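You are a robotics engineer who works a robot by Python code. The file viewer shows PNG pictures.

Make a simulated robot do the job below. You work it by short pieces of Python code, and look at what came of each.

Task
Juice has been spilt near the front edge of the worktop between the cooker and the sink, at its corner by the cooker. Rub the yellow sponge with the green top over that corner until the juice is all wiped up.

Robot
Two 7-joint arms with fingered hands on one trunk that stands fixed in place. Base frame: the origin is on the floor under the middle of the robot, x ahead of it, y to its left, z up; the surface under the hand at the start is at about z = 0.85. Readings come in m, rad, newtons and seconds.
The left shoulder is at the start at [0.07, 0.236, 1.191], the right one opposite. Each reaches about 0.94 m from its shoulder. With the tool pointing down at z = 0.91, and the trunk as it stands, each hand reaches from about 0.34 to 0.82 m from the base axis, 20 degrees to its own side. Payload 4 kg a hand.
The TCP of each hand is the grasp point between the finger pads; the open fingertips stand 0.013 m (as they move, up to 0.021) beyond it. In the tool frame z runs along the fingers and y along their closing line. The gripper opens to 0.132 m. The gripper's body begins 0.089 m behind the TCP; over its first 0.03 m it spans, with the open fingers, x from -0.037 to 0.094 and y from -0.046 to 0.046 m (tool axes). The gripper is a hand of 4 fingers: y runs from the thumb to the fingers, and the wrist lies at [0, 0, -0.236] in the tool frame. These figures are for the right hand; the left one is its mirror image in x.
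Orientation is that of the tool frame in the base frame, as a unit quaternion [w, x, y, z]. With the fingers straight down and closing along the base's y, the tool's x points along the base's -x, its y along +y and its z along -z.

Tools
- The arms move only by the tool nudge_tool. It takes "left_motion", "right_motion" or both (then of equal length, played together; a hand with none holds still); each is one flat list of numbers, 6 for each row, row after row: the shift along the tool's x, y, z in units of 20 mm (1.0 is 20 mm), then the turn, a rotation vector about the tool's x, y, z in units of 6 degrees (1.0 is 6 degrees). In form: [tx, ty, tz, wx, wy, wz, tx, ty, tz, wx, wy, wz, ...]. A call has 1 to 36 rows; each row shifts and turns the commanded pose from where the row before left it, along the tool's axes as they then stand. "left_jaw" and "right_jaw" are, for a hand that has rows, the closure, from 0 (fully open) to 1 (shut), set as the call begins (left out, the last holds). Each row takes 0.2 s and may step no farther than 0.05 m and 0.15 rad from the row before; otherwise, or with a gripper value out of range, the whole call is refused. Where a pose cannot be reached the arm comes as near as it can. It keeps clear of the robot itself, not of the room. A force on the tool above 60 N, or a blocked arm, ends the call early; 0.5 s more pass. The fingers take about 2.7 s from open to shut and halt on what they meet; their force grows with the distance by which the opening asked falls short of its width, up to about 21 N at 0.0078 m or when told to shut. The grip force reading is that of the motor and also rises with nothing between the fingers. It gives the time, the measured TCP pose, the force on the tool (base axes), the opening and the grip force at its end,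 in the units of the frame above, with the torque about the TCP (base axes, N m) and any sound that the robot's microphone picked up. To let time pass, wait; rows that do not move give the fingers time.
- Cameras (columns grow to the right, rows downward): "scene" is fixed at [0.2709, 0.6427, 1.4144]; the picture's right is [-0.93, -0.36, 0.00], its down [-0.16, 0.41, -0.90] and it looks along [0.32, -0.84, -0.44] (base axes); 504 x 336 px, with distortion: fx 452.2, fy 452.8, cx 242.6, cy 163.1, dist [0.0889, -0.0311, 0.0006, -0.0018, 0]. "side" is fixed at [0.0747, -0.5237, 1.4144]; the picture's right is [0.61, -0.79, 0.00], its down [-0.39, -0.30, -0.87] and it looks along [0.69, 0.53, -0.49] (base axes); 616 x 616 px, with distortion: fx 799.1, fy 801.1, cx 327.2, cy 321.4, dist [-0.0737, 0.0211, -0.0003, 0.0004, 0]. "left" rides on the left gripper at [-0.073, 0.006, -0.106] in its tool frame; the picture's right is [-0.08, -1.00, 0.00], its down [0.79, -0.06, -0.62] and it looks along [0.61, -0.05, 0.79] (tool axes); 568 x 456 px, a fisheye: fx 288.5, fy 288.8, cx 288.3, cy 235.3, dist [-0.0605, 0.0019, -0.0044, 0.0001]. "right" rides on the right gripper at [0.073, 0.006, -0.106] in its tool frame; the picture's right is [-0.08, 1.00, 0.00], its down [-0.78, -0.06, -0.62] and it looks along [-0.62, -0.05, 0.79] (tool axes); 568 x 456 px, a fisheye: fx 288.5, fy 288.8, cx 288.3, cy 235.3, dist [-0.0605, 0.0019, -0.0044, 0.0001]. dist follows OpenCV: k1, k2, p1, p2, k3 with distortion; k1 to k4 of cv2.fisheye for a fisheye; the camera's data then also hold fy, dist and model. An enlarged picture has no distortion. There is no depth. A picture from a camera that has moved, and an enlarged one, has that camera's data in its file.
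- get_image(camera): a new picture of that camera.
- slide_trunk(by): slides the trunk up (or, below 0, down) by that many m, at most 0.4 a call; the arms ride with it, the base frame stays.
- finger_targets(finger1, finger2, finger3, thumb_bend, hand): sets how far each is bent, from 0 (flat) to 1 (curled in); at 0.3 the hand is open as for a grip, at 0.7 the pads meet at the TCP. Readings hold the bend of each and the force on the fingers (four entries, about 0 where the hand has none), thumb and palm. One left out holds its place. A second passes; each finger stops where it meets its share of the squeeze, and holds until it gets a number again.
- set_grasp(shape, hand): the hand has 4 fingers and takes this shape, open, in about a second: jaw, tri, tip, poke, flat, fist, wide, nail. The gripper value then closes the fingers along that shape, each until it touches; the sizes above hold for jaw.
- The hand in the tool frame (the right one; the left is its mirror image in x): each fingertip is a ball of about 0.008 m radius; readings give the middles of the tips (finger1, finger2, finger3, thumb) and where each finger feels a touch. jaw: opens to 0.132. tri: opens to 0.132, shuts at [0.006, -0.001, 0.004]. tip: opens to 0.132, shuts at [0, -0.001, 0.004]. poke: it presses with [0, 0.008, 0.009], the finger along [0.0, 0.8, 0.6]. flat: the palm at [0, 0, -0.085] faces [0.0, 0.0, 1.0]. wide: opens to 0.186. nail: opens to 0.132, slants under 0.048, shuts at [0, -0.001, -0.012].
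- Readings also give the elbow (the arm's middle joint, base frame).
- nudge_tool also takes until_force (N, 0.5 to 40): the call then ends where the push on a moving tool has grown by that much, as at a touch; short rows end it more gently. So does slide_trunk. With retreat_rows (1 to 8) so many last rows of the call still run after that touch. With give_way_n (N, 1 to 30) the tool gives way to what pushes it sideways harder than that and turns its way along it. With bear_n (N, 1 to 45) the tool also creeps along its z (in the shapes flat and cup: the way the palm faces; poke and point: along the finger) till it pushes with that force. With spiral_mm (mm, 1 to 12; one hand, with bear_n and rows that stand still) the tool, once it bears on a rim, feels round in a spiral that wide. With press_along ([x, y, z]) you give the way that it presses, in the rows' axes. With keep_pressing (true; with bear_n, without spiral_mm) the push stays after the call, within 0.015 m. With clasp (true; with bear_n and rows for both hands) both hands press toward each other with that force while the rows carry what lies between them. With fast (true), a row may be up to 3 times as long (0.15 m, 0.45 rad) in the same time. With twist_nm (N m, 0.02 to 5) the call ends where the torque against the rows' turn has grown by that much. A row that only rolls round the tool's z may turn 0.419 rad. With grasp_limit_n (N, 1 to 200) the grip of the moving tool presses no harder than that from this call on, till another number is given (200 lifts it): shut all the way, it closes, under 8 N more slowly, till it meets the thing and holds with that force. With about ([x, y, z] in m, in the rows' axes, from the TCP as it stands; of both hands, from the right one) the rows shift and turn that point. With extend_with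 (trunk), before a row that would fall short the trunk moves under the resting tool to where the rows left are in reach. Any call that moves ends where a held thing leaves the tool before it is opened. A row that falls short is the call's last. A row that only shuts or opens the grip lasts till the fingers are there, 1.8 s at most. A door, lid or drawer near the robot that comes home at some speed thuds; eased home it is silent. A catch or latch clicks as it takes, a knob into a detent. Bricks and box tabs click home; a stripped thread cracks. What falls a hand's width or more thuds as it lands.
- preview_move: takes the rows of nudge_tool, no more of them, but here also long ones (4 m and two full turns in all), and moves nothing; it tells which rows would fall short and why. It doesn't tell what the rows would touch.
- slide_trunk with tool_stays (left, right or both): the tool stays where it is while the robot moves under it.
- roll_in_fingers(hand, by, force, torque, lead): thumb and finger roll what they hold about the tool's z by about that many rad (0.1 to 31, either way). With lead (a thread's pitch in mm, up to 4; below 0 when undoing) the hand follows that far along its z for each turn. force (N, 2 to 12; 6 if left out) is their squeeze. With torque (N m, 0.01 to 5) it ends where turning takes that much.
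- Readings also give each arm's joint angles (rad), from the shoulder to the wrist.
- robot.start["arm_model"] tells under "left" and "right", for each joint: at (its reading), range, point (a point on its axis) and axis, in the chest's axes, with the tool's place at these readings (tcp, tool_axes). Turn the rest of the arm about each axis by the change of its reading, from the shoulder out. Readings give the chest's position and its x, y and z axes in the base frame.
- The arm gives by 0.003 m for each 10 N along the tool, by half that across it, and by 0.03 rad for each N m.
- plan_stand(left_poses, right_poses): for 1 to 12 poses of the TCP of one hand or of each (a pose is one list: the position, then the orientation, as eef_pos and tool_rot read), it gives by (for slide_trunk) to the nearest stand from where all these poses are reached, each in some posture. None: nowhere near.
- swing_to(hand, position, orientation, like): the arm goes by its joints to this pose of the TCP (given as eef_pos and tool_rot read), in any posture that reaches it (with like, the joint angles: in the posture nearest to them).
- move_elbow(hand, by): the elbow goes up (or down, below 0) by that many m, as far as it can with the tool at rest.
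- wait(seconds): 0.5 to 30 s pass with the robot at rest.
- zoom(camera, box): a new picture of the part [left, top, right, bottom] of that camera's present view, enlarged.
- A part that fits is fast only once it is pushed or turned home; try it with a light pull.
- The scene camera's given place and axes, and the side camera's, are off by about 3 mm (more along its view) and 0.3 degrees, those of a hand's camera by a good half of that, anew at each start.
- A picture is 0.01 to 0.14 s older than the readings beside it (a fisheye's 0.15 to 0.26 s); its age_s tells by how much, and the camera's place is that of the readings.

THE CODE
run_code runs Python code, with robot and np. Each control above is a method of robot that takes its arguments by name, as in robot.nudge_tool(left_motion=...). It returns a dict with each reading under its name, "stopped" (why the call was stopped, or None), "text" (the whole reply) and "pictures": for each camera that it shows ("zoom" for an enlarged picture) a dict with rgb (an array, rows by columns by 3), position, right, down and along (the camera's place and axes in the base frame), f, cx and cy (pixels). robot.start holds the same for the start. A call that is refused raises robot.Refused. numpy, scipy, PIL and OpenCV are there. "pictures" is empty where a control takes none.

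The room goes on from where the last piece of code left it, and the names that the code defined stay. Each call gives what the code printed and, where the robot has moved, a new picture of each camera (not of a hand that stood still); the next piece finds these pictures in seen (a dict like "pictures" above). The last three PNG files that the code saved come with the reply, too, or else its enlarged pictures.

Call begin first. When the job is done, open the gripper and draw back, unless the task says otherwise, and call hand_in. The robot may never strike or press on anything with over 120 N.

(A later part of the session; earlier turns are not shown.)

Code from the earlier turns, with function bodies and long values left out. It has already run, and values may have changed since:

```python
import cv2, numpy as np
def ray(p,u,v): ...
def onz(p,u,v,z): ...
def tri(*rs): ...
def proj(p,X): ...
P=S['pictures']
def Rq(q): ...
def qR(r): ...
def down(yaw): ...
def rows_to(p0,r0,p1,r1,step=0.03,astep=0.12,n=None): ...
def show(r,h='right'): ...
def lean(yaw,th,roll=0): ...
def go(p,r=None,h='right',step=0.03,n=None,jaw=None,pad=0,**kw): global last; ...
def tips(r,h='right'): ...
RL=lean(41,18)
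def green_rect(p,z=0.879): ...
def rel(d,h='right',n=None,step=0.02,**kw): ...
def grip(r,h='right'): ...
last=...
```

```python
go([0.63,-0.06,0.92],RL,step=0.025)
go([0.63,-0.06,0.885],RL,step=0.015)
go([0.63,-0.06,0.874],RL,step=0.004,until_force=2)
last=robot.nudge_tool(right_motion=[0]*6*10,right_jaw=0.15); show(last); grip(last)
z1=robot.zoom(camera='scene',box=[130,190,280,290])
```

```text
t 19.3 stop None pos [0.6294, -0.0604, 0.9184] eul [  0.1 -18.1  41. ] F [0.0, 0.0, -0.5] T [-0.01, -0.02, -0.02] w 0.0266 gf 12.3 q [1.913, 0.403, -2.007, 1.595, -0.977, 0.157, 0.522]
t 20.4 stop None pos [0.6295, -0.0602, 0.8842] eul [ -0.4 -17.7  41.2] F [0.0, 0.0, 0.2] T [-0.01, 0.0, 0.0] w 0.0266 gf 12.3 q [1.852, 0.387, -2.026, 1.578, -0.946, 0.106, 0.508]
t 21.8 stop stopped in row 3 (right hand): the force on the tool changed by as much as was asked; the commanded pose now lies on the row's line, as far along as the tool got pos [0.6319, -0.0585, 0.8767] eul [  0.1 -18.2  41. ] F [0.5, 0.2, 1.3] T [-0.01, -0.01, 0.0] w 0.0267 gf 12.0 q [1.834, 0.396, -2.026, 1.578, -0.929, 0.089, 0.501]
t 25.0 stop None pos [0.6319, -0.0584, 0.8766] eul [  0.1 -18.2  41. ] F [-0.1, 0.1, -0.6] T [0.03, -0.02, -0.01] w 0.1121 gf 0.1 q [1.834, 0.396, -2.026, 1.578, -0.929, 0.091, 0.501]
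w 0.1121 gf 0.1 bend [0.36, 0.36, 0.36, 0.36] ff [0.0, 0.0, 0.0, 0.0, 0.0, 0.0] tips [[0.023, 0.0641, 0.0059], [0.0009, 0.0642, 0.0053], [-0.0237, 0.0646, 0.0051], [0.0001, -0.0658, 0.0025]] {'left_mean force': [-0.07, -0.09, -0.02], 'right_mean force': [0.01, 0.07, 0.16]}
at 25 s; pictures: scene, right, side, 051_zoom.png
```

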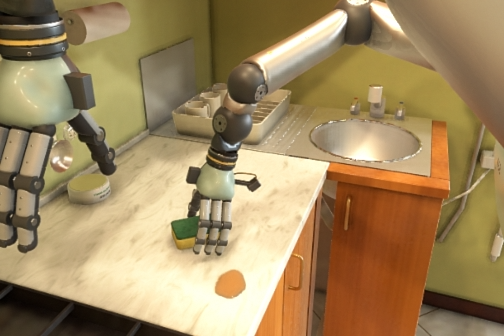

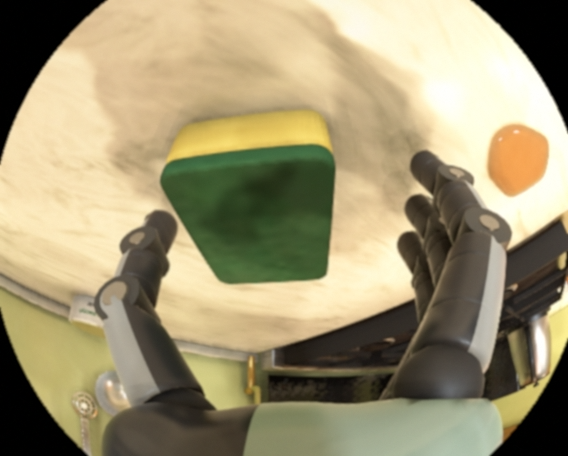

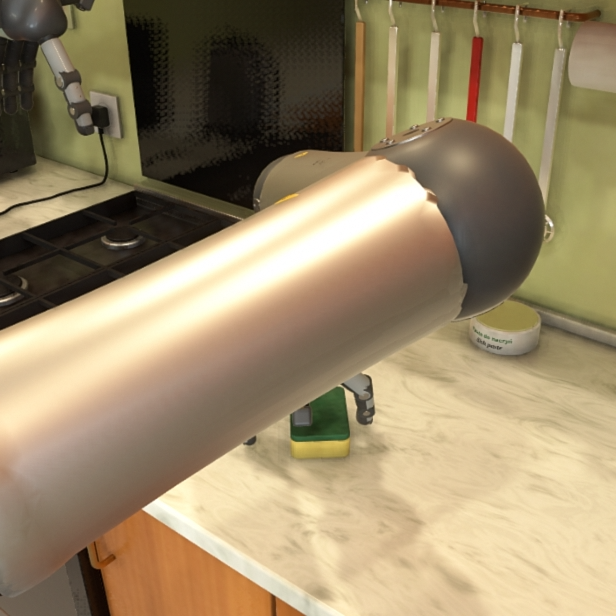

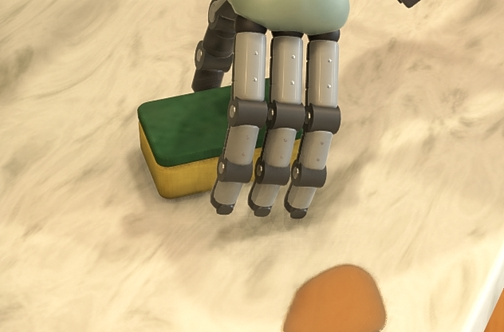

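```python
rc,_=green_rect(seen['right'],0.877); print(rc)
c=rc[:2]/1000
rel([0,0,0.04],step=0.015)
go([c[0],c[1],0.925],down(41),step=0.02,n=6)
print(green_rect(seen['right'],0.877))
p=robot.get_image(camera='right')['pictures']['right']; print(green_rect(p,0.877))
for yaw in (0,20,41,70,90):
    m=rows_to(last['right_eef_pos'],Rq(last['right_tool_rot']),[0.53,0.04,0.92],down(yaw))+rows_to([0.53,0.04,0.92],down(yaw),[0.5,0.11,0.87],down(yaw))+rows_to([0.5,0.11,0.87],down(yaw),[0.62,0.11,0.87],down(yaw))
    print(yaw,robot.preview_move(right_motion=m)['text'].split('\n')[0])
```

```text
[648.4 -63.1 104.3  67.8  40.9]
t 26.0 stop None pos [0.6306, -0.058, 0.9173] eul [  0.1 -18.2  41. ] F [-0.1, 0.2, 0.1] T [0.01, -0.01, 0.0] w 0.1121 gf 0.1 q [1.895, 0.407, -1.986, 1.592, -0.988, 0.141, 0.513]
t 28.3 stop None pos [0.649, -0.0636, 0.925] eul [ 0.2 -0.1 41.1] F [-0.5, -0.5, -0.2] T [0.0, 0.0, -0.02] w 0.1121 gf 0.1 q [1.908, 0.058, -2.133, 1.063, -1.25, 0.552, 0.284]
(array([648.4, -63.1, 104.3,  67.8,  40.9]), array([  162,   146,   172,   136, 17662], dtype=int32))
(array([646.5, -65. ,  96.2,  64.5,  40.9]), array([  225,    87,   119,   147, 15341], dtype=int32))
0 right hand would fall short: row 14 (row 14: joint 2 at its end (1 is at the shoulder); short by 0.006 m and 0.0 rad; no clear posture reaches the last pose from here; it does with the tool turned by [0.262, 0.0, 0.0] rad about the base axes; with extend_with the robot looks for a place from which the rows are in reach)
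20 right hand would fall short: row 14 (row 14: joint 2 at its end (1 is at the shoulder); short by 0.006 m and 0.0 rad; no clear posture reaches the last pose from here; it does with the tool turned by [0.244, 0.087, 0.0] rad about the base axes; with extend_with the robot looks for a place from which the rows are in reach)
41 right hand would fall short: row 14 (row 14: joint 2 at its end (1 is at the shoulder); short by 0.006 m and 0.0 rad; no clear posture reaches the last pose from here; it does with the tool turned by [0.262, -0.017, 0.0] rad about the base axes; with extend_with the robot looks for a place from which the rows are in reach)
70 right hand would fall short: row 14 (row 14: joint 2 at its end (1 is at the shoulder); short by 0.007 m and 0.0 rad; no clear posture reaches the last pose from here; it does with the tool turned by [-0.087, -0.244, 0.0] rad about the base axes; with extend_with the robot looks for a place from which the rows are in reach)
90 right hand would fall short: row 16 (row 16: joint 2 at its end (1 is at the shoulder); short by 0.008 m and 0.0 rad; no clear posture reaches the last pose from here; it does with the tool turned by [0.0, -0.262, 0.0] rad about the base axes; with extend_with the robot looks for a place from which the rows are in reach)
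at 28 s; pictures: scene, right, side
```

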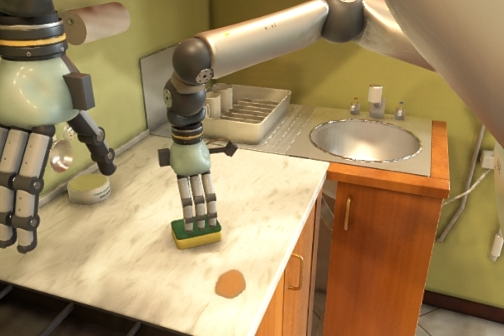

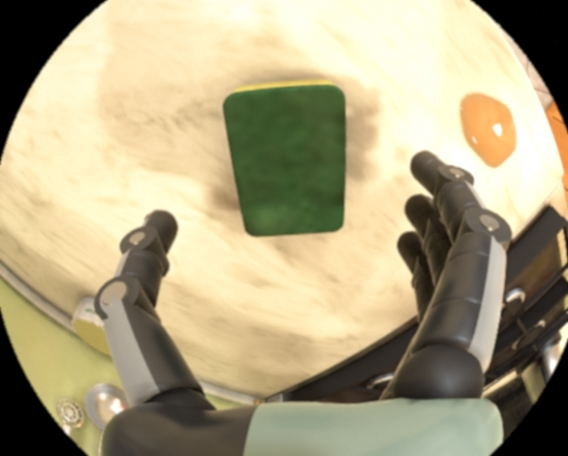

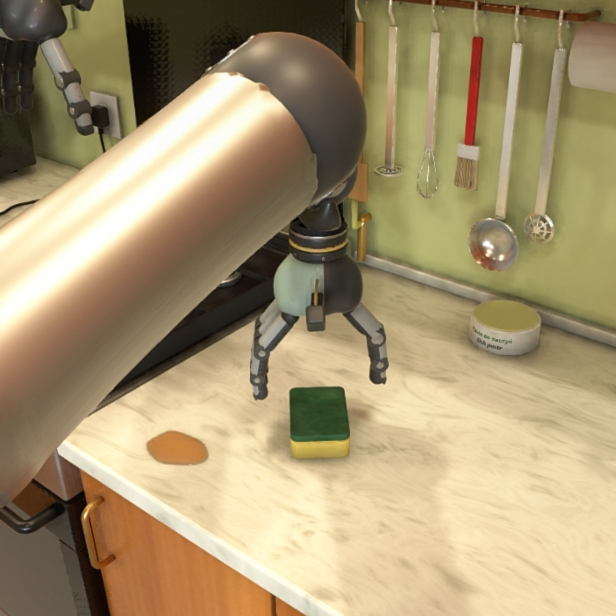

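```python
go([0.6465,-0.065,0.895],down(41),step=0.015,jaw=0.3)
go([0.6465,-0.065,0.873],down(41),step=0.006,until_force=4)
last=robot.nudge_tool(right_motion=[0]*6*8,right_jaw=0.66,grasp_limit_n=8); show(last); grip(last)
last=robot.wait(seconds=1.5); show(last); grip(last)
z1=robot.zoom(camera='side',box=[240,340,400,500])
z2=robot.zoom(camera='scene',box=[140,190,260,270])
```

```text
t 29.4 stop None pos [0.6461, -0.0669, 0.8943] eul [-0.2  0.2 40.7] F [0.6, 0.2, 0.0] T [-0.03, 0.04, -0.01] w 0.0959 gf 0.1 q [1.857, 0.065, -2.131, 1.077, -1.22, 0.499, 0.307]
t 30.7 stop None pos [0.6482, -0.063, 0.8729] eul [-0.   0.3 40.7] F [-0.3, 0.1, 0.5] T [-0.03, -0.01, -0.01] w 0.0915 gf 0.0 q [1.817, 0.052, -2.14, 1.054, -1.197, 0.48, 0.309]
t 33.8 stop None pos [0.6482, -0.063, 0.8733] eul [-0.   0.3 40.7] F [0.2, -0.6, 0.3] T [0.0, -0.01, -0.03] w 0.0471 gf 4.8 q [1.817, 0.052, -2.14, 1.054, -1.197, 0.48, 0.309]
w 0.0471 gf 4.8 bend [0.58, 0.58, 0.58, 0.53] ff [0.1, 0.0, 0.1, 0.0, 0.0, 0.0] tips [[0.0238, 0.0279, 0.005], [-0.0006, 0.0275, 0.0056], [-0.0231, 0.028, 0.0057], [0.0, -0.0385, 0.004]] {'left_mean force': [0.02, 0.1, 0.12], 'right_mean force': [-0.06, 0.08, 0.1]}
t 35.3 stop None pos [0.6482, -0.063, 0.8733] eul [-0.   0.3 40.7] F [-0.4, -0.8, 0.2] T [-0.04, 0.0, 0.0] w 0.046 gf 3.7 q [1.817, 0.052, -2.14, 1.054, -1.197, 0.478, 0.309]
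w 0.046 gf 3.7 bend [0.58, 0.59, 0.58, 0.53] ff [0.0, 0.1, 0.0, 0.1, 0.0, 0.0] tips [[0.0236, 0.0272, 0.0056], [0.0007, 0.0269, 0.0047], [-0.0233, 0.0267, 0.0059], [0.0, -0.0362, 0.0041]] {'left_mean force': [0.22, -0.25, 0.03], 'right_mean force': [-0.18, 0.26, 0.45]}
at 35 s; pictures: scene, right, side, 066_zoom.png, 067_zoom.png
```

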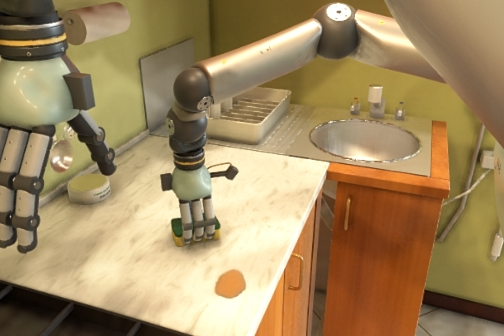

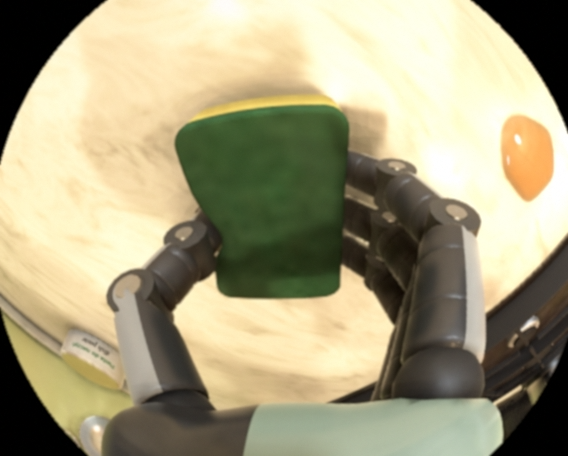

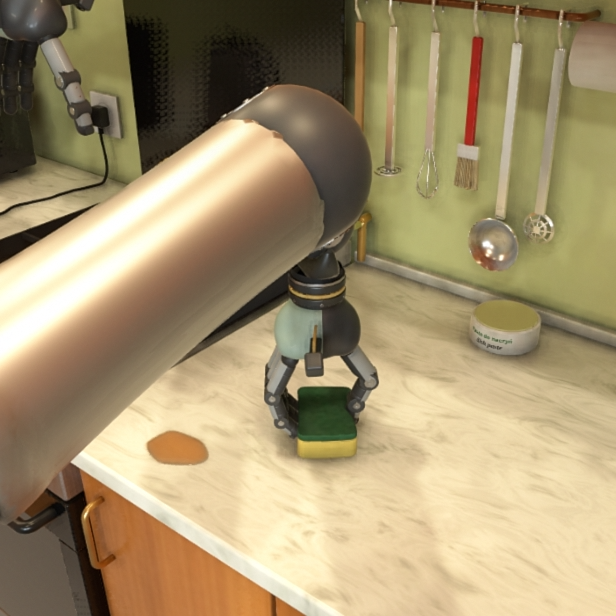

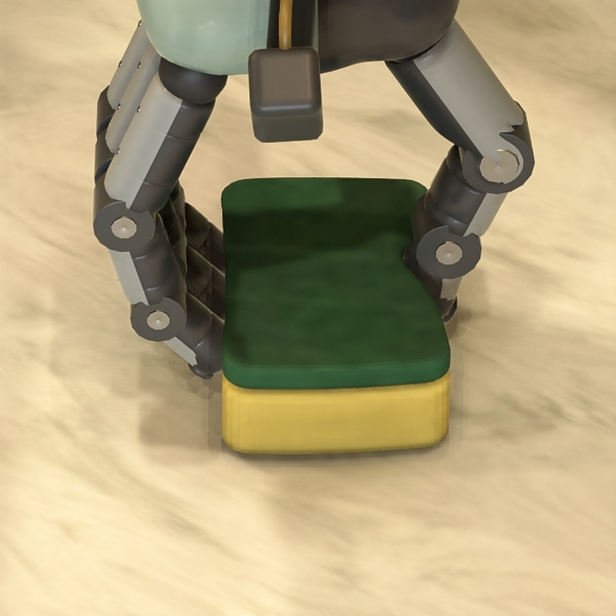

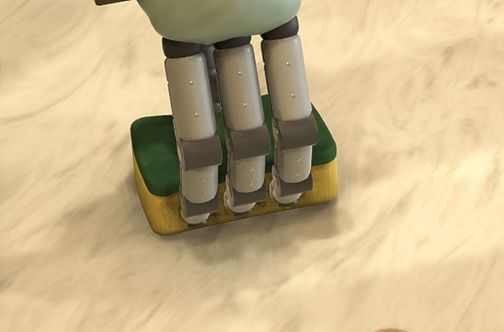

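```python
last=robot.nudge_tool(right_motion=[0]*6*6,right_jaw=0.71,grasp_limit_n=8); show(last); grip(last)
rel([0,0,0.03],step=0.01)
go([0.527,-0.045,0.90],down(0),step=0.02,n=10)
go([0.527,-0.045,0.878],down(0),step=0.008)
for i in range(5):
    go([0.527,-0.045,0.875-0.002*i],down(0),n=1,pad=3)
    print('   ',last['right_mean force'],last['right_finger forces'])
    if last['right_mean force'][2]>4: break
grip(last)
z2=robot.zoom(camera='scene',box=[180,215,300,305])
```

```text
t 37.0 stop None pos [0.6482, -0.0631, 0.8733] eul [-0.   0.3 40.7] F [0.5, 0.3, 0.3] T [-0.01, -0.01, -0.02] w 0.0399 gf 5.8 q [1.817, 0.052, -2.14, 1.054, -1.197, 0.478, 0.309]
w 0.0399 gf 5.8 bend [0.6, 0.61, 0.6, 0.56] ff [0.0, 0.0, 0.0, 0.1, 0.0, 0.0] tips [[0.023, 0.0246, 0.0054], [0.0, 0.0242, 0.0049], [-0.023, 0.024, 0.0042], [0.0001, -0.0331, 0.0029]] {'left_mean force': [0.17, 0.1, 0.0], 'right_mean force': [0.05, 0.13, 0.27]}
t 38.2 stop None pos [0.6486, -0.064, 0.9043] eul [-0.   0.3 40.7] F [0.3, 0.1, -0.3] T [0.0, 0.01, 0.03] w 0.0403 gf 5.4 q [1.866, 0.058, -2.124, 1.061, -1.237, 0.51, 0.297]
t 40.7 stop None pos [0.5266, -0.0458, 0.8986] eul [-0.1 -0.2  0.5] F [0.5, -0.6, -0.1] T [0.0, -0.03, -0.03] w 0.0403 gf 6.1 q [1.911, 0.251, -1.97, 1.674, -1.227, 0.288, 1.4]
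t 41.7 stop None pos [0.5257, -0.0443, 0.8785] eul [0.3 0.  0. ] F [1.0, -0.3, -0.6] T [-0.01, 0.01, -0.04] w 0.0403 gf 6.3 q [1.871, 0.248, -1.981, 1.663, -1.204, 0.255, 1.403]
t 42.5 stop None pos [0.5273, -0.0457, 0.8741] eul [-0.1 -0.1  0.1] F [-0.4, 0.5, 0.7] T [0.0, 0.01, 0.01] w 0.0403 gf 6.2 q [1.866, 0.239, -1.988, 1.653, -1.204, 0.25, 1.4]
    [0.08, -0.08, 0.32] [0.1, 0.0, 0.0, 0.0, 0.0, 0.0]
t 43.4 stop None pos [0.5273, -0.0429, 0.8735] eul [-0.1 -0.1  0. ] F [1.3, -0.6, 0.3] T [-0.04, -0.02, 0.01] w 0.0403 gf 5.6 q [1.864, 0.239, -1.988, 1.653, -1.204, 0.248, 1.401]
    [0.2, 0.13, 0.57] [0.0, 0.0, 0.0, 0.0, 0.0, 0.0]
t 44.3 stop None pos [0.5271, -0.0464, 0.8708] eul [0.3 0.1 0. ] F [1.0, 0.9, 1.9] T [-0.02, -0.01, -0.01] w 0.0403 gf 5.5 q [1.857, 0.251, -1.988, 1.66, -1.197, 0.244, 1.396]
    [0.67, 0.93, 2.36] [0.0, 0.1, 0.0, 0.1, 0.0, 0.1]
t 45.4 stop None pos [0.5254, -0.0454, 0.8698] eul [-0.2 -0.1  0.1] F [0.9, 0.4, 4.0] T [-0.04, 0.02, 0.0] w 0.0403 gf 5.8 q [1.857, 0.239, -1.991, 1.655, -1.203, 0.243, 1.4]
    [0.96, 0.03, 4.18] [0.0, 0.0, 0.0, 0.0, 0.0, 0.0]
w 0.0403 gf 5.8 bend [0.6, 0.6, 0.6, 0.56] ff [0.0, 0.0, 0.0, 0.0, 0.0, 0.0] tips [[0.023, 0.0246, 0.0054], [0.0, 0.0242, 0.0049], [-0.0232, 0.0243, 0.0048], [0.0002, -0.0345, 0.0034]] {'left_mean force': [0.04, 0.31, 0.1], 'right_mean force': [0.96, 0.03, 4.18]}
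at 45 s; pictures: scene, right, side, 077_zoom.png
```

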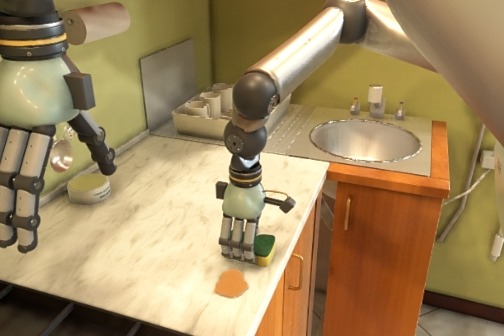

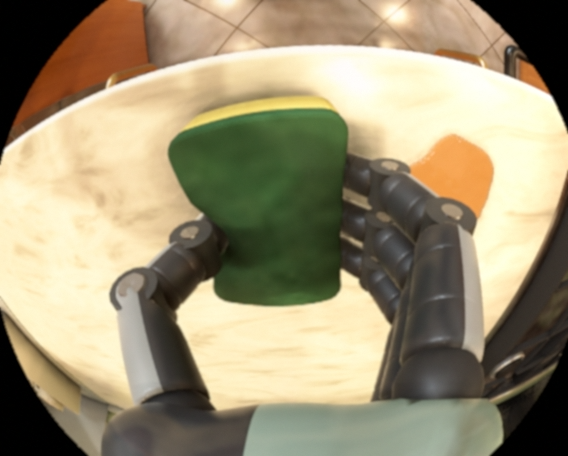

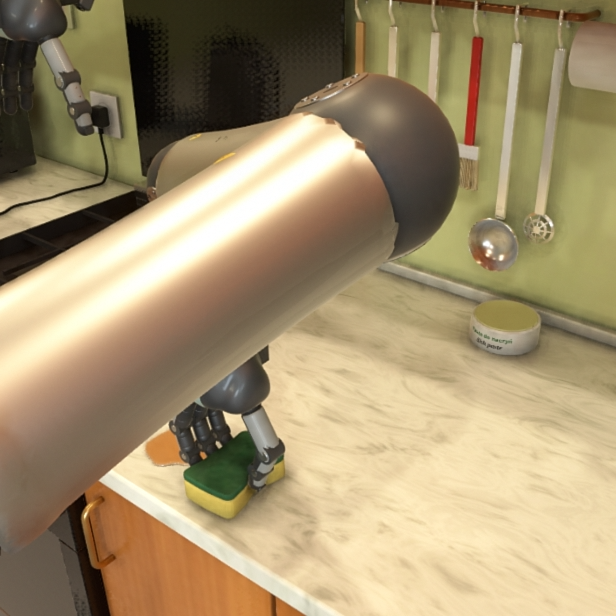

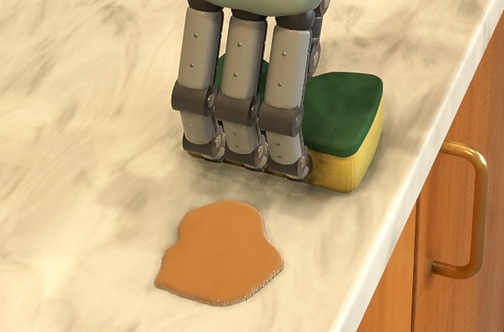

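```python
p=np.array(last['right_eef_pos'])
go([0.527,0.02,p[2]],down(0),step=0.005,bear_n=4); grip(last)
z2=robot.zoom(camera='scene',box=[170,230,290,320])
z3=robot.zoom(camera='left',box=[360,100,520,220])
```

```text
t 48.6 stop None pos [0.5266, 0.0199, 0.8692] eul [-0.2  0.2 -0.2] F [-0.3, -2.6, 3.5] T [-0.04, -0.02, -0.02] w 0.0403 gf 5.9 q [1.824, 0.068, -1.953, 1.499, -1.227, 0.276, 1.431]
w 0.0403 gf 5.9 bend [0.61, 0.61, 0.6, 0.55] ff [0.0, 0.0, 0.0, 0.1, 0.0, 0.0] tips [[0.023, 0.0246, 0.0054], [-0.0006, 0.023, 0.0049], [-0.0232, 0.0243, 0.0048], [0.0002, -0.0345, 0.0034]] {}
at 49 s; pictures: scene, right, side, 080_zoom.png, 081_zoom.png
```

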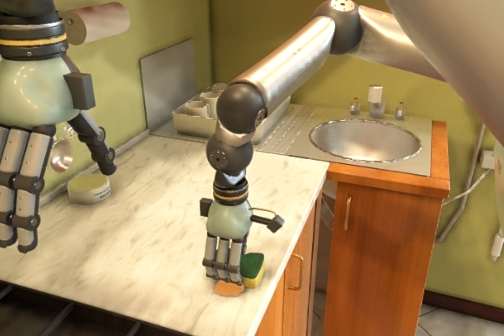

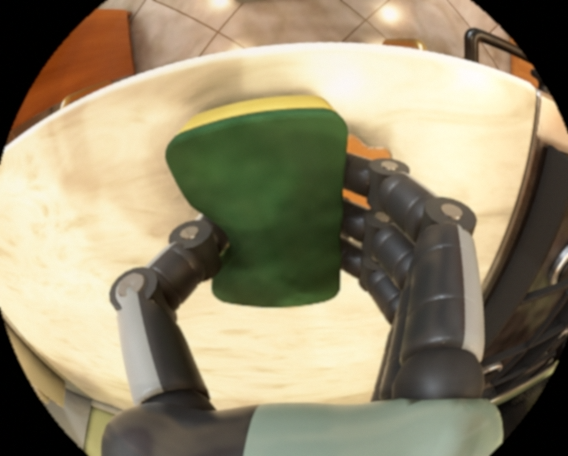

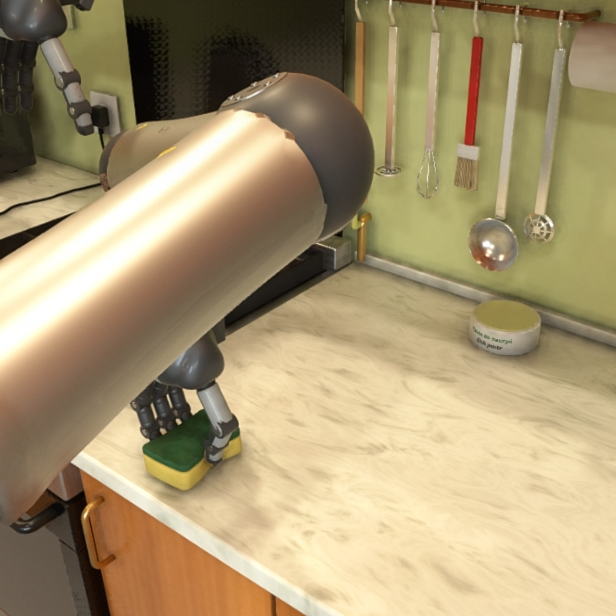

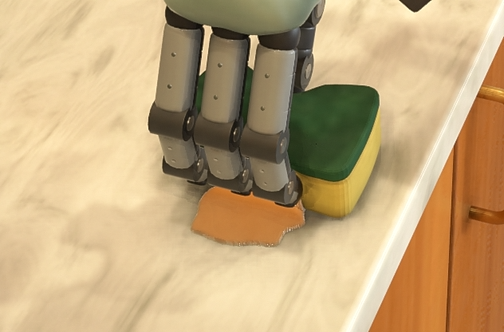

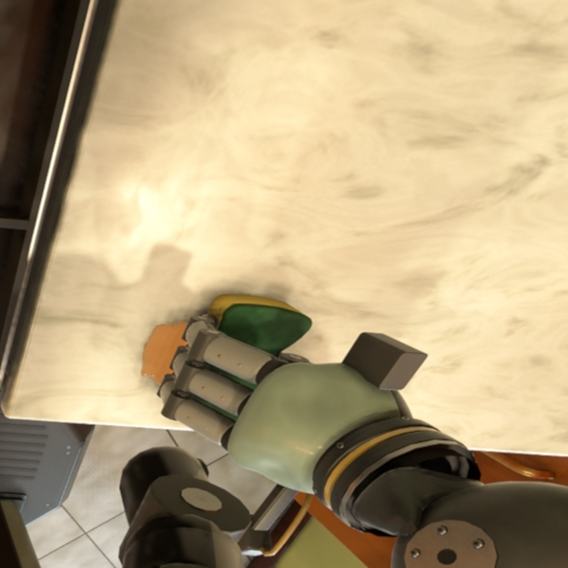

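```python
z=last['right_eef_pos'][2]
go([0.527,0.095,z],down(0),step=0.005,bear_n=4); grip(last)
z2=robot.zoom(camera='scene',box=[160,236,300,336])
go([0.527,-0.045,last['right_eef_pos'][2]],down(0),step=0.006,bear_n=4); grip(last)
z2=robot.zoom(camera='scene',box=[160,236,300,336])
z3=robot.zoom(camera='left',box=[360,100,520,220])
```

```text
t 52.2 stop None pos [0.5285, 0.0943, 0.8699] eul [-0.3  0.2 -0.2] F [0.9, -1.8, 4.1] T [-0.09, 0.04, 0.01] w 0.0406 gf 5.3 q [1.796, -0.147, -1.939, 1.265, -1.255, 0.33, 1.426]
w 0.0406 gf 5.3 bend [0.61, 0.61, 0.6, 0.55] ff [0.0, 0.0, 0.0, 0.1, 0.0, 0.1] tips [[0.023, 0.0246, 0.0054], [-0.0006, 0.023, 0.0049], [-0.0232, 0.0243, 0.0048], [0.0002, -0.0345, 0.0034]] {}
t 57.5 stop None pos [0.527, -0.0435, 0.8698] eul [ 0.3 -0.2 -0. ] F [-0.2, 2.3, 4.7] T [-0.05, -0.01, -0.01] w 0.0402 gf 5.6 q [1.812, 0.255, -1.932, 1.642, -1.248, 0.206, 1.381]
w 0.0402 gf 5.6 bend [0.6, 0.61, 0.6, 0.56] ff [0.1, 0.0, 0.0, 0.0, 0.0, 0.0] tips [[0.023, 0.0246, 0.0054], [0.0, 0.024, 0.0055], [-0.0232, 0.0243, 0.0048], [0.0006, -0.0336, 0.0041]] {}
at 58 s; pictures: scene, right, side, 084_zoom.png, 086_zoom.png, 087_zoom.png
```

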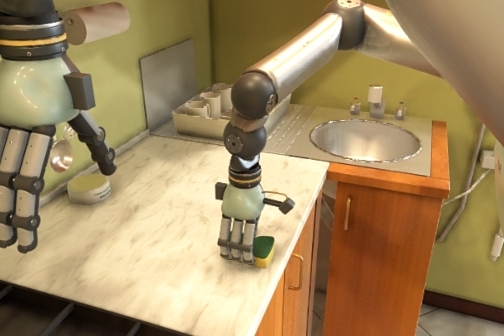

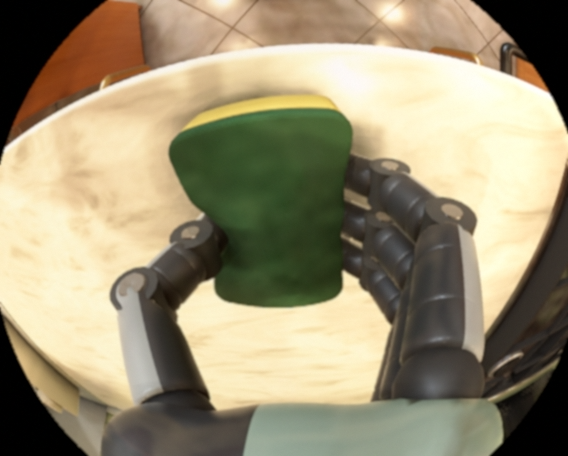

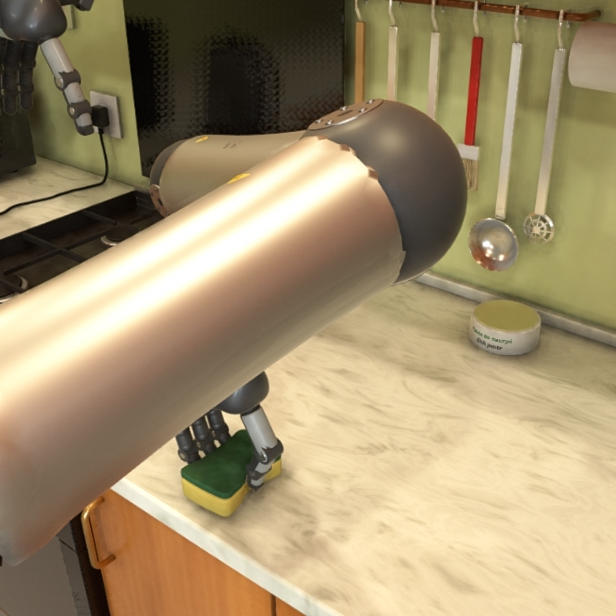

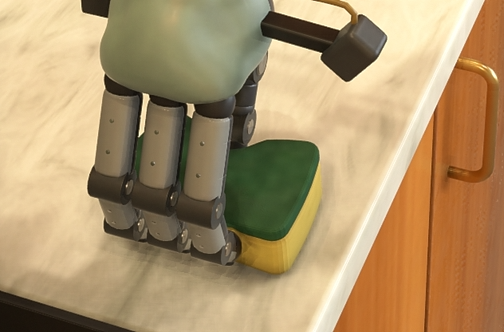

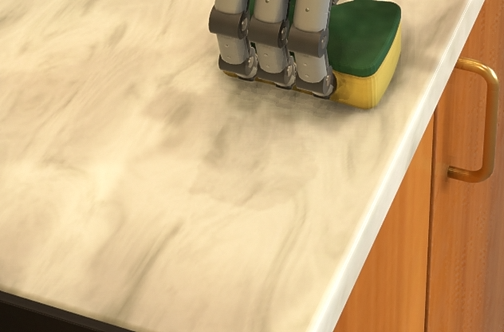

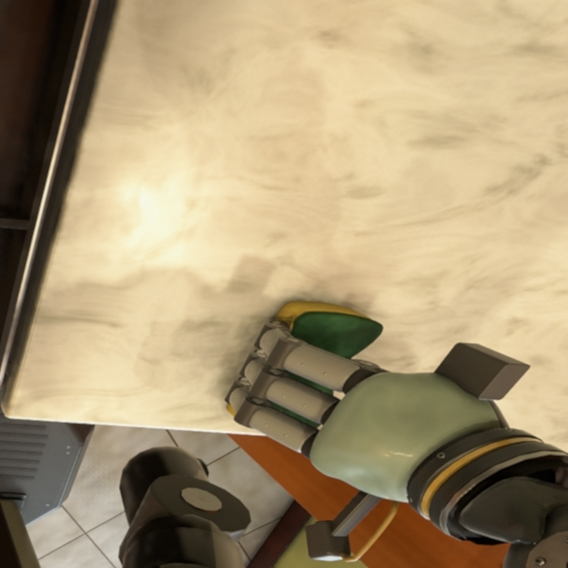

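```python
def rub(pts,step=0.008,bear=4.5):
    global last
    p=np.array(last['right_eef_pos']); r=Rq(last['right_tool_rot']); m=[]
    for x,y in pts:
        q=np.array([x,y,p[2]]); m+=rows_to(p,r,q,r,step=step); p=q
    last=robot.nudge_tool(right_motion=m,bear_n=bear); show(last); print('   w',last['right_width'],last['right_finger forces'])
    assert last['stopped'] is None
rub([(0.515,-0.03),(0.515,0.105)])
rub([(0.545,0.10),(0.545,-0.03)])
rub([(0.527,-0.03),(0.527,0.105)])
rub([(0.515,0.10),(0.515,-0.03)])
rub([(0.535,-0.03),(0.535,0.105)])
rub([(0.527,0.10),(0.527,-0.045)])
rel([0,0,0.04],step=0.008)
go([0.63,-0.13,0.95],down(20),step=0.02); grip(last)
z2=robot.zoom(camera='scene',box=[160,236,300,336])
z3=robot.zoom(camera='left',box=[360,100,520,220])
z1=robot.zoom(camera='side',box=[40,370,300,560])
```

```text
t 62.0 stop None pos [0.5146, 0.1026, 0.8694] eul [ 0.  -0.2 -0.1] F [0.9, -2.6, 4.1] T [-0.1, 0.02, 0.02] w 0.041 gf 6.1 q [1.765, -0.14, -1.874, 1.299, -1.299, 0.267, 1.447]
   w 0.041 [0.1, 0.1, 0.1, 0.0, 0.1, 0.1]
t 66.7 stop None pos [0.5445, -0.0263, 0.8676] eul [ 0.6 -0.1 -0. ] F [0.9, 2.5, 5.6] T [0.05, 0.0, 0.0] w 0.0402 gf 5.6 q [1.77, 0.201, -1.888, 1.52, -1.29, 0.204, 1.316]
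   w 0.0402 [0.0, 0.0, 0.0, 0.0, 0.1, 0.1]
t 71.2 stop None pos [0.5269, 0.1025, 0.8671] eul [ 0.1 -0.1 -0. ] F [0.5, -2.0, 4.4] T [-0.08, 0.02, 0.0] w 0.0404 gf 6.7 q [1.733, -0.147, -1.848, 1.225, -1.335, 0.246, 1.381]
   w 0.0404 [0.0, 0.0, 0.0, 0.1, 0.0, 0.0]
t 75.4 stop None pos [0.5164, -0.0264, 0.868] eul [0.6 0.  0. ] F [0.0, 2.5, 5.7] T [0.05, 0.02, 0.0] w 0.0402 gf 5.2 q [1.731, 0.248, -1.813, 1.639, -1.346, 0.138, 1.388]
   w 0.0402 [0.0, 0.0, 0.0, 0.0, 0.0, 0.1]
t 79.8 stop None pos [0.5355, 0.1027, 0.868] eul [ 0.  -0.1  0. ] F [-0.1, -2.6, 4.9] T [-0.09, -0.01, 0.0] w 0.0403 gf 5.7 q [1.705, -0.15, -1.812, 1.176, -1.375, 0.218, 1.333]
   w 0.0403 [0.0, 0.1, 0.0, 0.0, 0.0, 0.0]
t 84.4 stop None pos [0.5253, -0.043, 0.8677] eul [ 0.6 -0.   0.1] F [1.0, 3.0, 3.8] T [0.04, 0.03, 0.01] w 0.0402 gf 5.1 q [1.7, 0.288, -1.773, 1.618, -1.388, 0.112, 1.328]
   w 0.0402 [0.0, 0.1, 0.0, 0.0, 0.0, 0.0]
t 86.0 stop None pos [0.5254, -0.0444, 0.9065] eul [ 0.3 -0.1  0.1] F [-0.6, 0.4, -0.7] T [0.0, -0.01, 0.02] w 0.0403 gf 6.1 q [1.881, 0.269, -1.902, 1.663, -1.29, 0.271, 1.384]
t 88.2 stop None pos [0.6315, -0.1311, 0.949] eul [-0.  -0.2 20. ] F [0.4, -0.5, -0.3] T [0.01, 0.0, -0.01] w 0.0403 gf 5.6 q [2.016, 0.243, -2.173, 1.295, -1.213, 0.541, 0.672]
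w 0.0403 gf 5.6 bend [0.6, 0.6, 0.6, 0.55] ff [0.1, 0.0, 0.0, 0.0, 0.1, 0.0] tips [[0.0234, 0.0242, 0.0064], [0.0004, 0.0246, 0.0048], [-0.0233, 0.0238, 0.0048], [0.0007, -0.034, 0.0032]] {}
at 88 s; pictures: scene, right, side, 097_zoom.png, 098_zoom.png, 099_zoom.png
```

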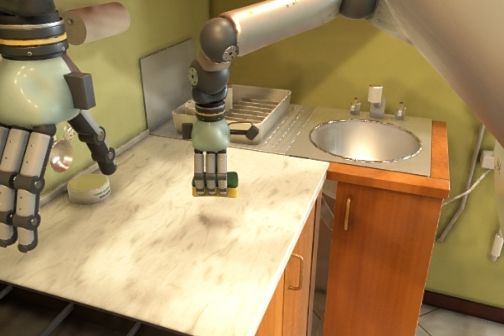

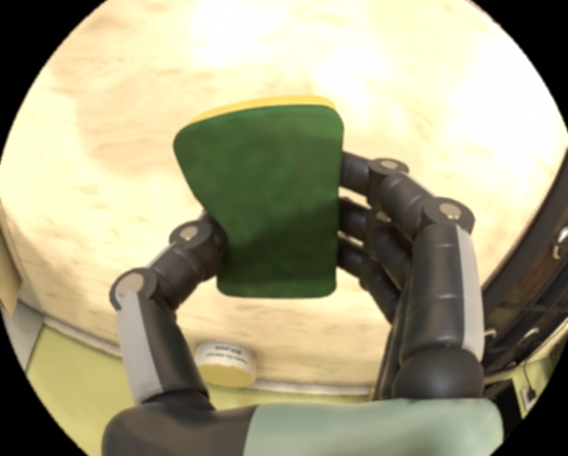

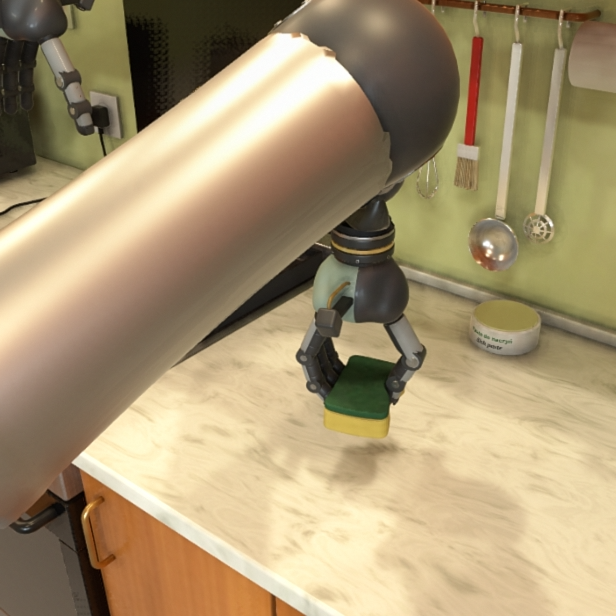

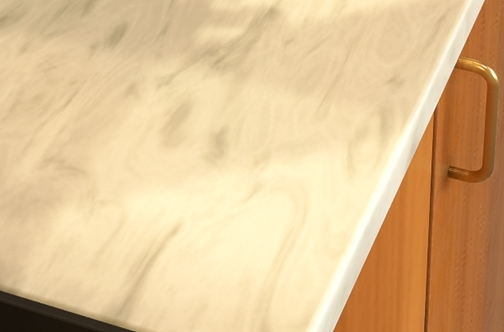

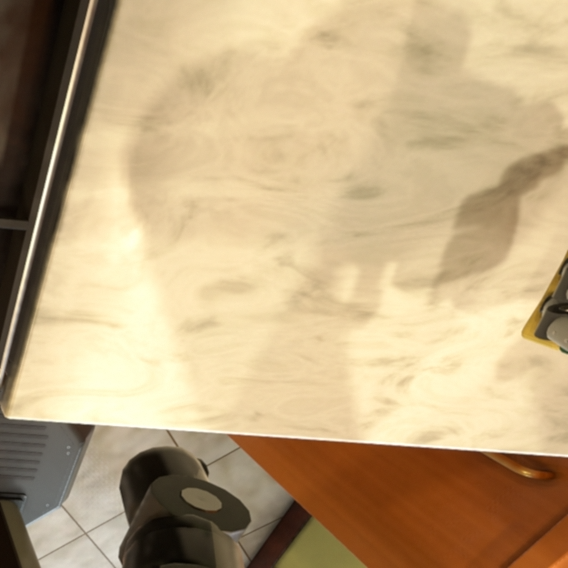

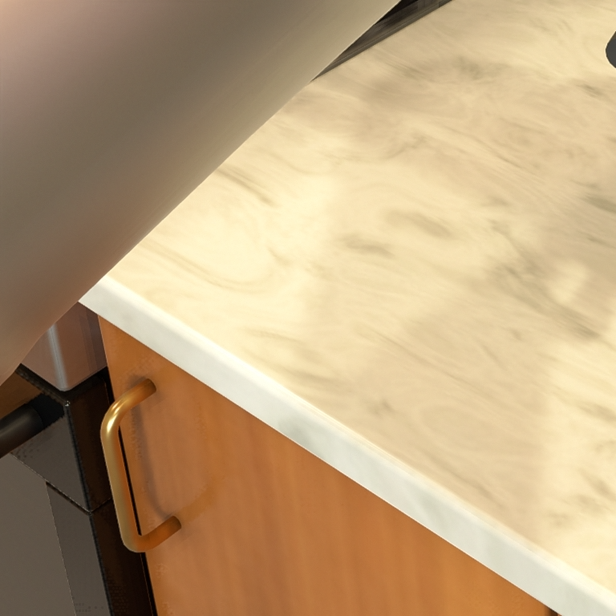

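```python
go([0.68,-0.10,0.90],down(41),step=0.02)
go([0.68,-0.10,0.880],down(41),step=0.008)
go([0.68,-0.10,0.872],down(41),step=0.003,until_force=1.5)
last=robot.nudge_tool(right_motion=[0]*6*8,right_jaw=0.25); show(last); grip(last)
rel([0,0,0.045],step=0.012)
p=robot.get_image(camera='right')['pictures']['right']; rc,_=green_rect(p,0.877); print(rc)
```

```text
t 89.6 stop None pos [0.6787, -0.0995, 0.8984] eul [ 0.1  0.3 41. ] F [0.3, 0.0, -0.6] T [0.0, -0.03, -0.01] w 0.0403 gf 5.7 q [1.876, 0.019, -2.313, 0.932, -1.129, 0.674, 0.234]
t 90.5 stop None pos [0.6804, -0.0987, 0.8825] eul [ 0.2 -0.2 41. ] F [0.3, -0.2, 0.0] T [0.01, 0.02, 0.01] w 0.0403 gf 4.7 q [1.845, 0.026, -2.306, 0.932, -1.107, 0.641, 0.244]
t 92.1 stop stopped in row 4 (right hand): the force on the tool changed by as much as was asked; the commanded pose now lies on the row's line, as far along as the tool got pos [0.6807, -0.1011, 0.8735] eul [ 0.2 -0.2 41. ] F [0.6, 0.5, 0.6] T [-0.03, 0.01, 0.01] w 0.0403 gf 5.4 q [1.81, 0.035, -2.258, 0.906, -1.145, 0.595, 0.206]
t 94.7 stop None pos [0.6807, -0.1011, 0.8734] eul [ 0.2 -0.2 41. ] F [-0.6, 0.7, 0.0] T [-0.02, 0.03, 0.04] w 0.0993 gf 0.0 q [1.81, 0.035, -2.258, 0.906, -1.145, 0.595, 0.206]
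w 0.0993 gf 0.0 bend [0.4, 0.4, 0.4, 0.4] ff [0.1, 0.0, 0.0, 0.0, 0.0, 0.0] tips [[0.0226, 0.058, 0.0052], [0.0004, 0.0561, 0.0047], [-0.0231, 0.057, 0.0043], [0.0001, -0.0591, 0.0036]] {'left_mean force': [0.02, 0.04, 0.0], 'right_mean force': [0.06, 0.1, 0.06]}
t 96.0 stop None pos [0.6815, -0.1009, 0.9192] eul [ 0.2 -0.2 41. ] F [0.1, -0.2, -0.1] T [0.0, 0.01, -0.03] w 0.0993 gf 0.1 q [1.887, 0.038, -2.248, 0.92, -1.204, 0.644, 0.182]
[ 682.5 -104.3   95.8   63.6   40.3]
at 96 s; pictures: scene, right, side
```

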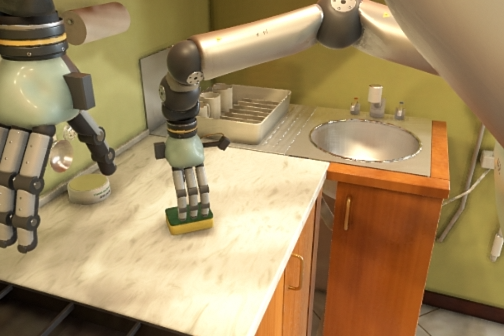

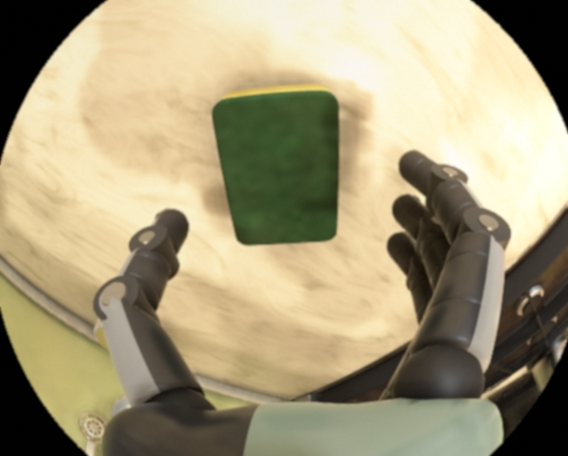

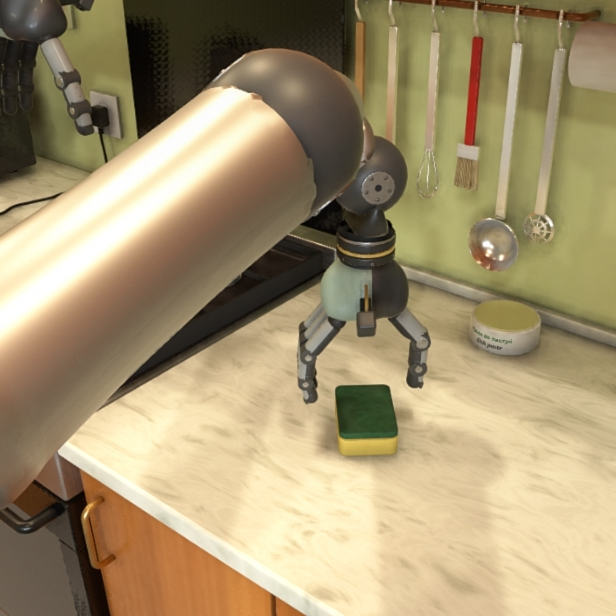

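```python
g=np.array([0.6825-0.004,-0.1043-0.0035,0.8745])
go(g+[0,0,0.04],RL,n=6)
go(g+[0,0,0.012],RL,step=0.01)
go(g,RL,step=0.004,until_force=3)
print(tips(last))
last=robot.nudge_tool(right_motion=[0]*6*8,right_jaw=0.67,grasp_limit_n=6); show(last)
last=robot.wait(seconds=1.0); grip(last)
gp=np.array(last['right_eef_pos'])
rel([0,0,0.03],step=0.008); grip(last)
print(robot.preview_move(right_motion=rows_to(last['right_eef_pos'],Rq(last['right_tool_rot']),[0.796,-0.117,0.9],RL)+rows_to([0.796,-0.117,0.9],RL,[0.796,-0.117,0.873],RL))['text'].split('\n')[0])
z2=robot.zoom(camera='scene',box=[130,170,250,250])
```

```text
t 97.6 stop None pos [0.6775, -0.1072, 0.913] eul [ -0.1 -17.7  41.1] F [-0.5, 0.0, 0.8] T [0.01, -0.01, 0.0] w 0.0993 gf 0.0 q [1.888, 0.417, -2.047, 1.415, -0.965, 0.239, 0.351]
t 98.7 stop None pos [0.6775, -0.1084, 0.8864] eul [ -0.2 -18.1  41.2] F [0.1, -0.3, -0.6] T [-0.02, 0.0, -0.01] w 0.0993 gf 0.1 q [1.838, 0.419, -2.054, 1.408, -0.929, 0.199, 0.339]
t 100.3 stop None pos [0.6788, -0.108, 0.8745] eul [ -0.2 -18.1  41.2] F [-0.6, -0.4, -0.2] T [0.02, -0.04, 0.03] w 0.0993 gf 0.0 q [1.817, 0.415, -2.058, 1.4, -0.915, 0.185, 0.333]
[[ 0.6257 -0.0774  0.8624]
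 [ 0.6427 -0.065   0.8698]
 [ 0.6589 -0.0497  0.8774]
 [ 0.7184 -0.1519  0.8712]]
t 103.1 stop None pos [0.6789, -0.108, 0.8746] eul [ -0.2 -18.1  41.2] F [-0.7, 0.6, -0.6] T [-0.03, 0.03, -0.02] w 0.0473 gf 6.1 q [1.817, 0.415, -2.058, 1.398, -0.915, 0.187, 0.333]
w 0.0467 gf 6.1 bend [0.58, 0.58, 0.59, 0.53] ff [0.0, 0.1, 0.0, 0.1, 0.0, 0.0] tips [[0.0221, 0.0285, 0.0053], [0.0001, 0.0284, 0.0047], [-0.0232, 0.027, 0.0049], [0.0003, -0.0369, 0.0029]] {'left_mean force': [-0.03, -0.13, -0.18], 'right_mean force': [-0.06, 0.18, -0.15]}
t 105.4 stop None pos [0.6796, -0.1069, 0.9055] eul [ -0.2 -18.1  41.2] F [-0.1, 0.0, -0.3] T [0.01, 0.0, -0.02] w 0.0462 gf 6.0 q [1.862, 0.419, -2.035, 1.405, -0.96, 0.218, 0.337]
w 0.0462 gf 6.0 bend [0.58, 0.58, 0.59, 0.53] ff [0.1, 0.0, 0.1, 0.0, 0.0, 0.0] tips [[0.0225, 0.027, 0.0053], [0.0002, 0.0268, 0.0051], [-0.0228, 0.0262, 0.0043], [0.0001, -0.0358, 0.003]] {}
every row is in reach
at 105 s; pictures: scene, right, side, 115_zoom.png
```

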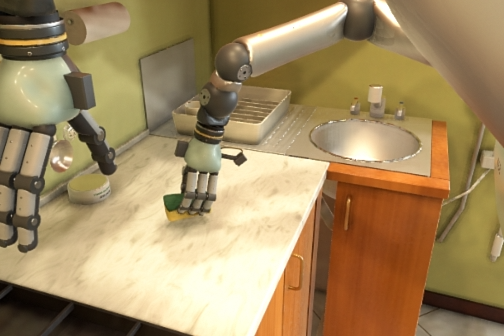

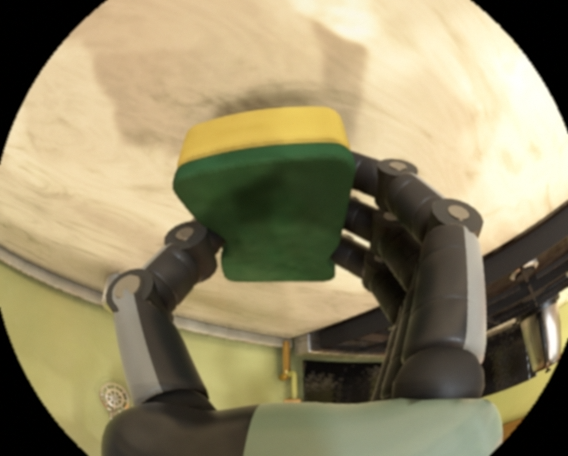

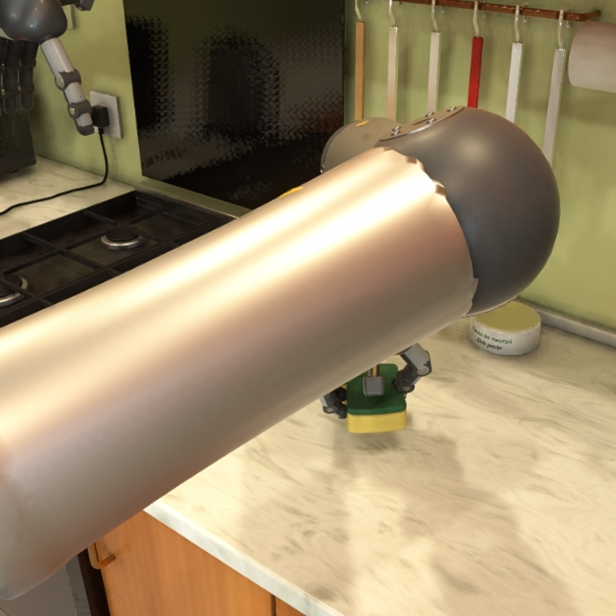

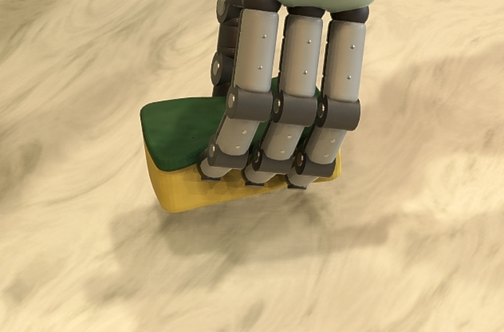

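```python
go([0.795,-0.117,0.903],RL,step=0.015)
go([0.795,-0.117,0.882],RL,step=0.008)
go([0.795,-0.117,0.874],RL,step=0.003,until_force=1.5)
last=robot.nudge_tool(right_motion=[0]*6*8,right_jaw=0.22); show(last); grip(last)
rel([-0.012,-0.01,0.07],step=0.012)
go([0.60,-0.25,1.13],down(0),step=0.03,jaw=0.0)
last=robot.wait(seconds=2)
ps=robot.get_image(camera='side')['pictures']['side']; print(green_rect(ps,0.877), green_rect(P['side'],0.877))
z1=robot.zoom(camera='side',box=[40,370,240,530])
z2=robot.zoom(camera='scene',box=[60,160,320,336])
z3=robot.zoom(camera='side',box=[250,280,560,560])
```

```text
t 107.5 stop None pos [0.7955, -0.1175, 0.902] eul [  0.  -17.8  40.6] F [-0.4, -0.2, 0.1] T [0.04, 0.0, -0.02] w 0.0451 gf 4.6 q [1.721, 0.031, -2.279, 0.534, -0.908, 0.689, 0.087]
t 109.5 stop None pos [0.7942, -0.1183, 0.8806] eul [  0.4 -17.9  41.1] F [-0.2, 0.0, 0.9] T [0.01, -0.01, -0.01] w 0.0451 gf 4.3 q [1.686, 0.035, -2.274, 0.527, -0.88, 0.675, 0.082]
t 110.4 stop None pos [0.7949, -0.1161, 0.876] eul [ -0.1 -18.2  41.4] F [-0.2, 1.0, 0.1] T [0.0, -0.02, -0.02] w 0.0451 gf 4.3 q [1.677, 0.04, -2.26, 0.541, -0.876, 0.644, 0.082]
t 113.0 stop None pos [0.7948, -0.1162, 0.8762] eul [ -0.1 -18.2  41.4] F [-0.3, -0.6, 0.1] T [-0.01, -0.02, -0.02] w 0.1029 gf 0.0 q [1.679, 0.04, -2.26, 0.541, -0.876, 0.644, 0.08]
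w 0.1029 gf 0.0 bend [0.39, 0.39, 0.39, 0.39] ff [0.1, 0.1, 0.0, 0.1, 0.0, 0.0] tips [[0.024, 0.0597, 0.0054], [0.0, 0.06, 0.0053], [-0.0232, 0.0598, 0.0052], [0.001, -0.0617, 0.0046]] {'left_mean force': [-0.06, -0.03, 0.17], 'right_mean force': [0.02, 0.05, -0.1]}
t 115.2 stop None pos [0.7809, -0.126, 0.945] eul [ -0.2 -18.1  41.3] F [-0.5, 0.2, -0.3] T [-0.02, 0.0, -0.04] w 0.1029 gf 0.1 q [1.824, 0.136, -2.178, 0.721, -0.988, 0.6, 0.066]
t 117.7 stop None pos [0.5975, -0.249, 1.131] eul [ 0.2 -0.2 -0. ] F [-0.3, 0.6, -0.7] T [-0.01, -0.02, -0.02] w 0.1318 gf 0.0 q [2.454, 0.346, -2.44, 1.342, -1.33, 0.89, 0.738]
(array([ 805.5, -115.7,   98.7,   63.2,   40.5]), array([ 401,  348,   60,   45, 2166], dtype=int32)) (array([ 807.2, -114.4,   99.9,   63.6,   41.4]), array([ 400,  347,   61,   45, 2228], dtype=int32))
at 120 s; pictures: scene, right, side, 125_zoom.png, 126_zoom.png, 127_zoom.png
```

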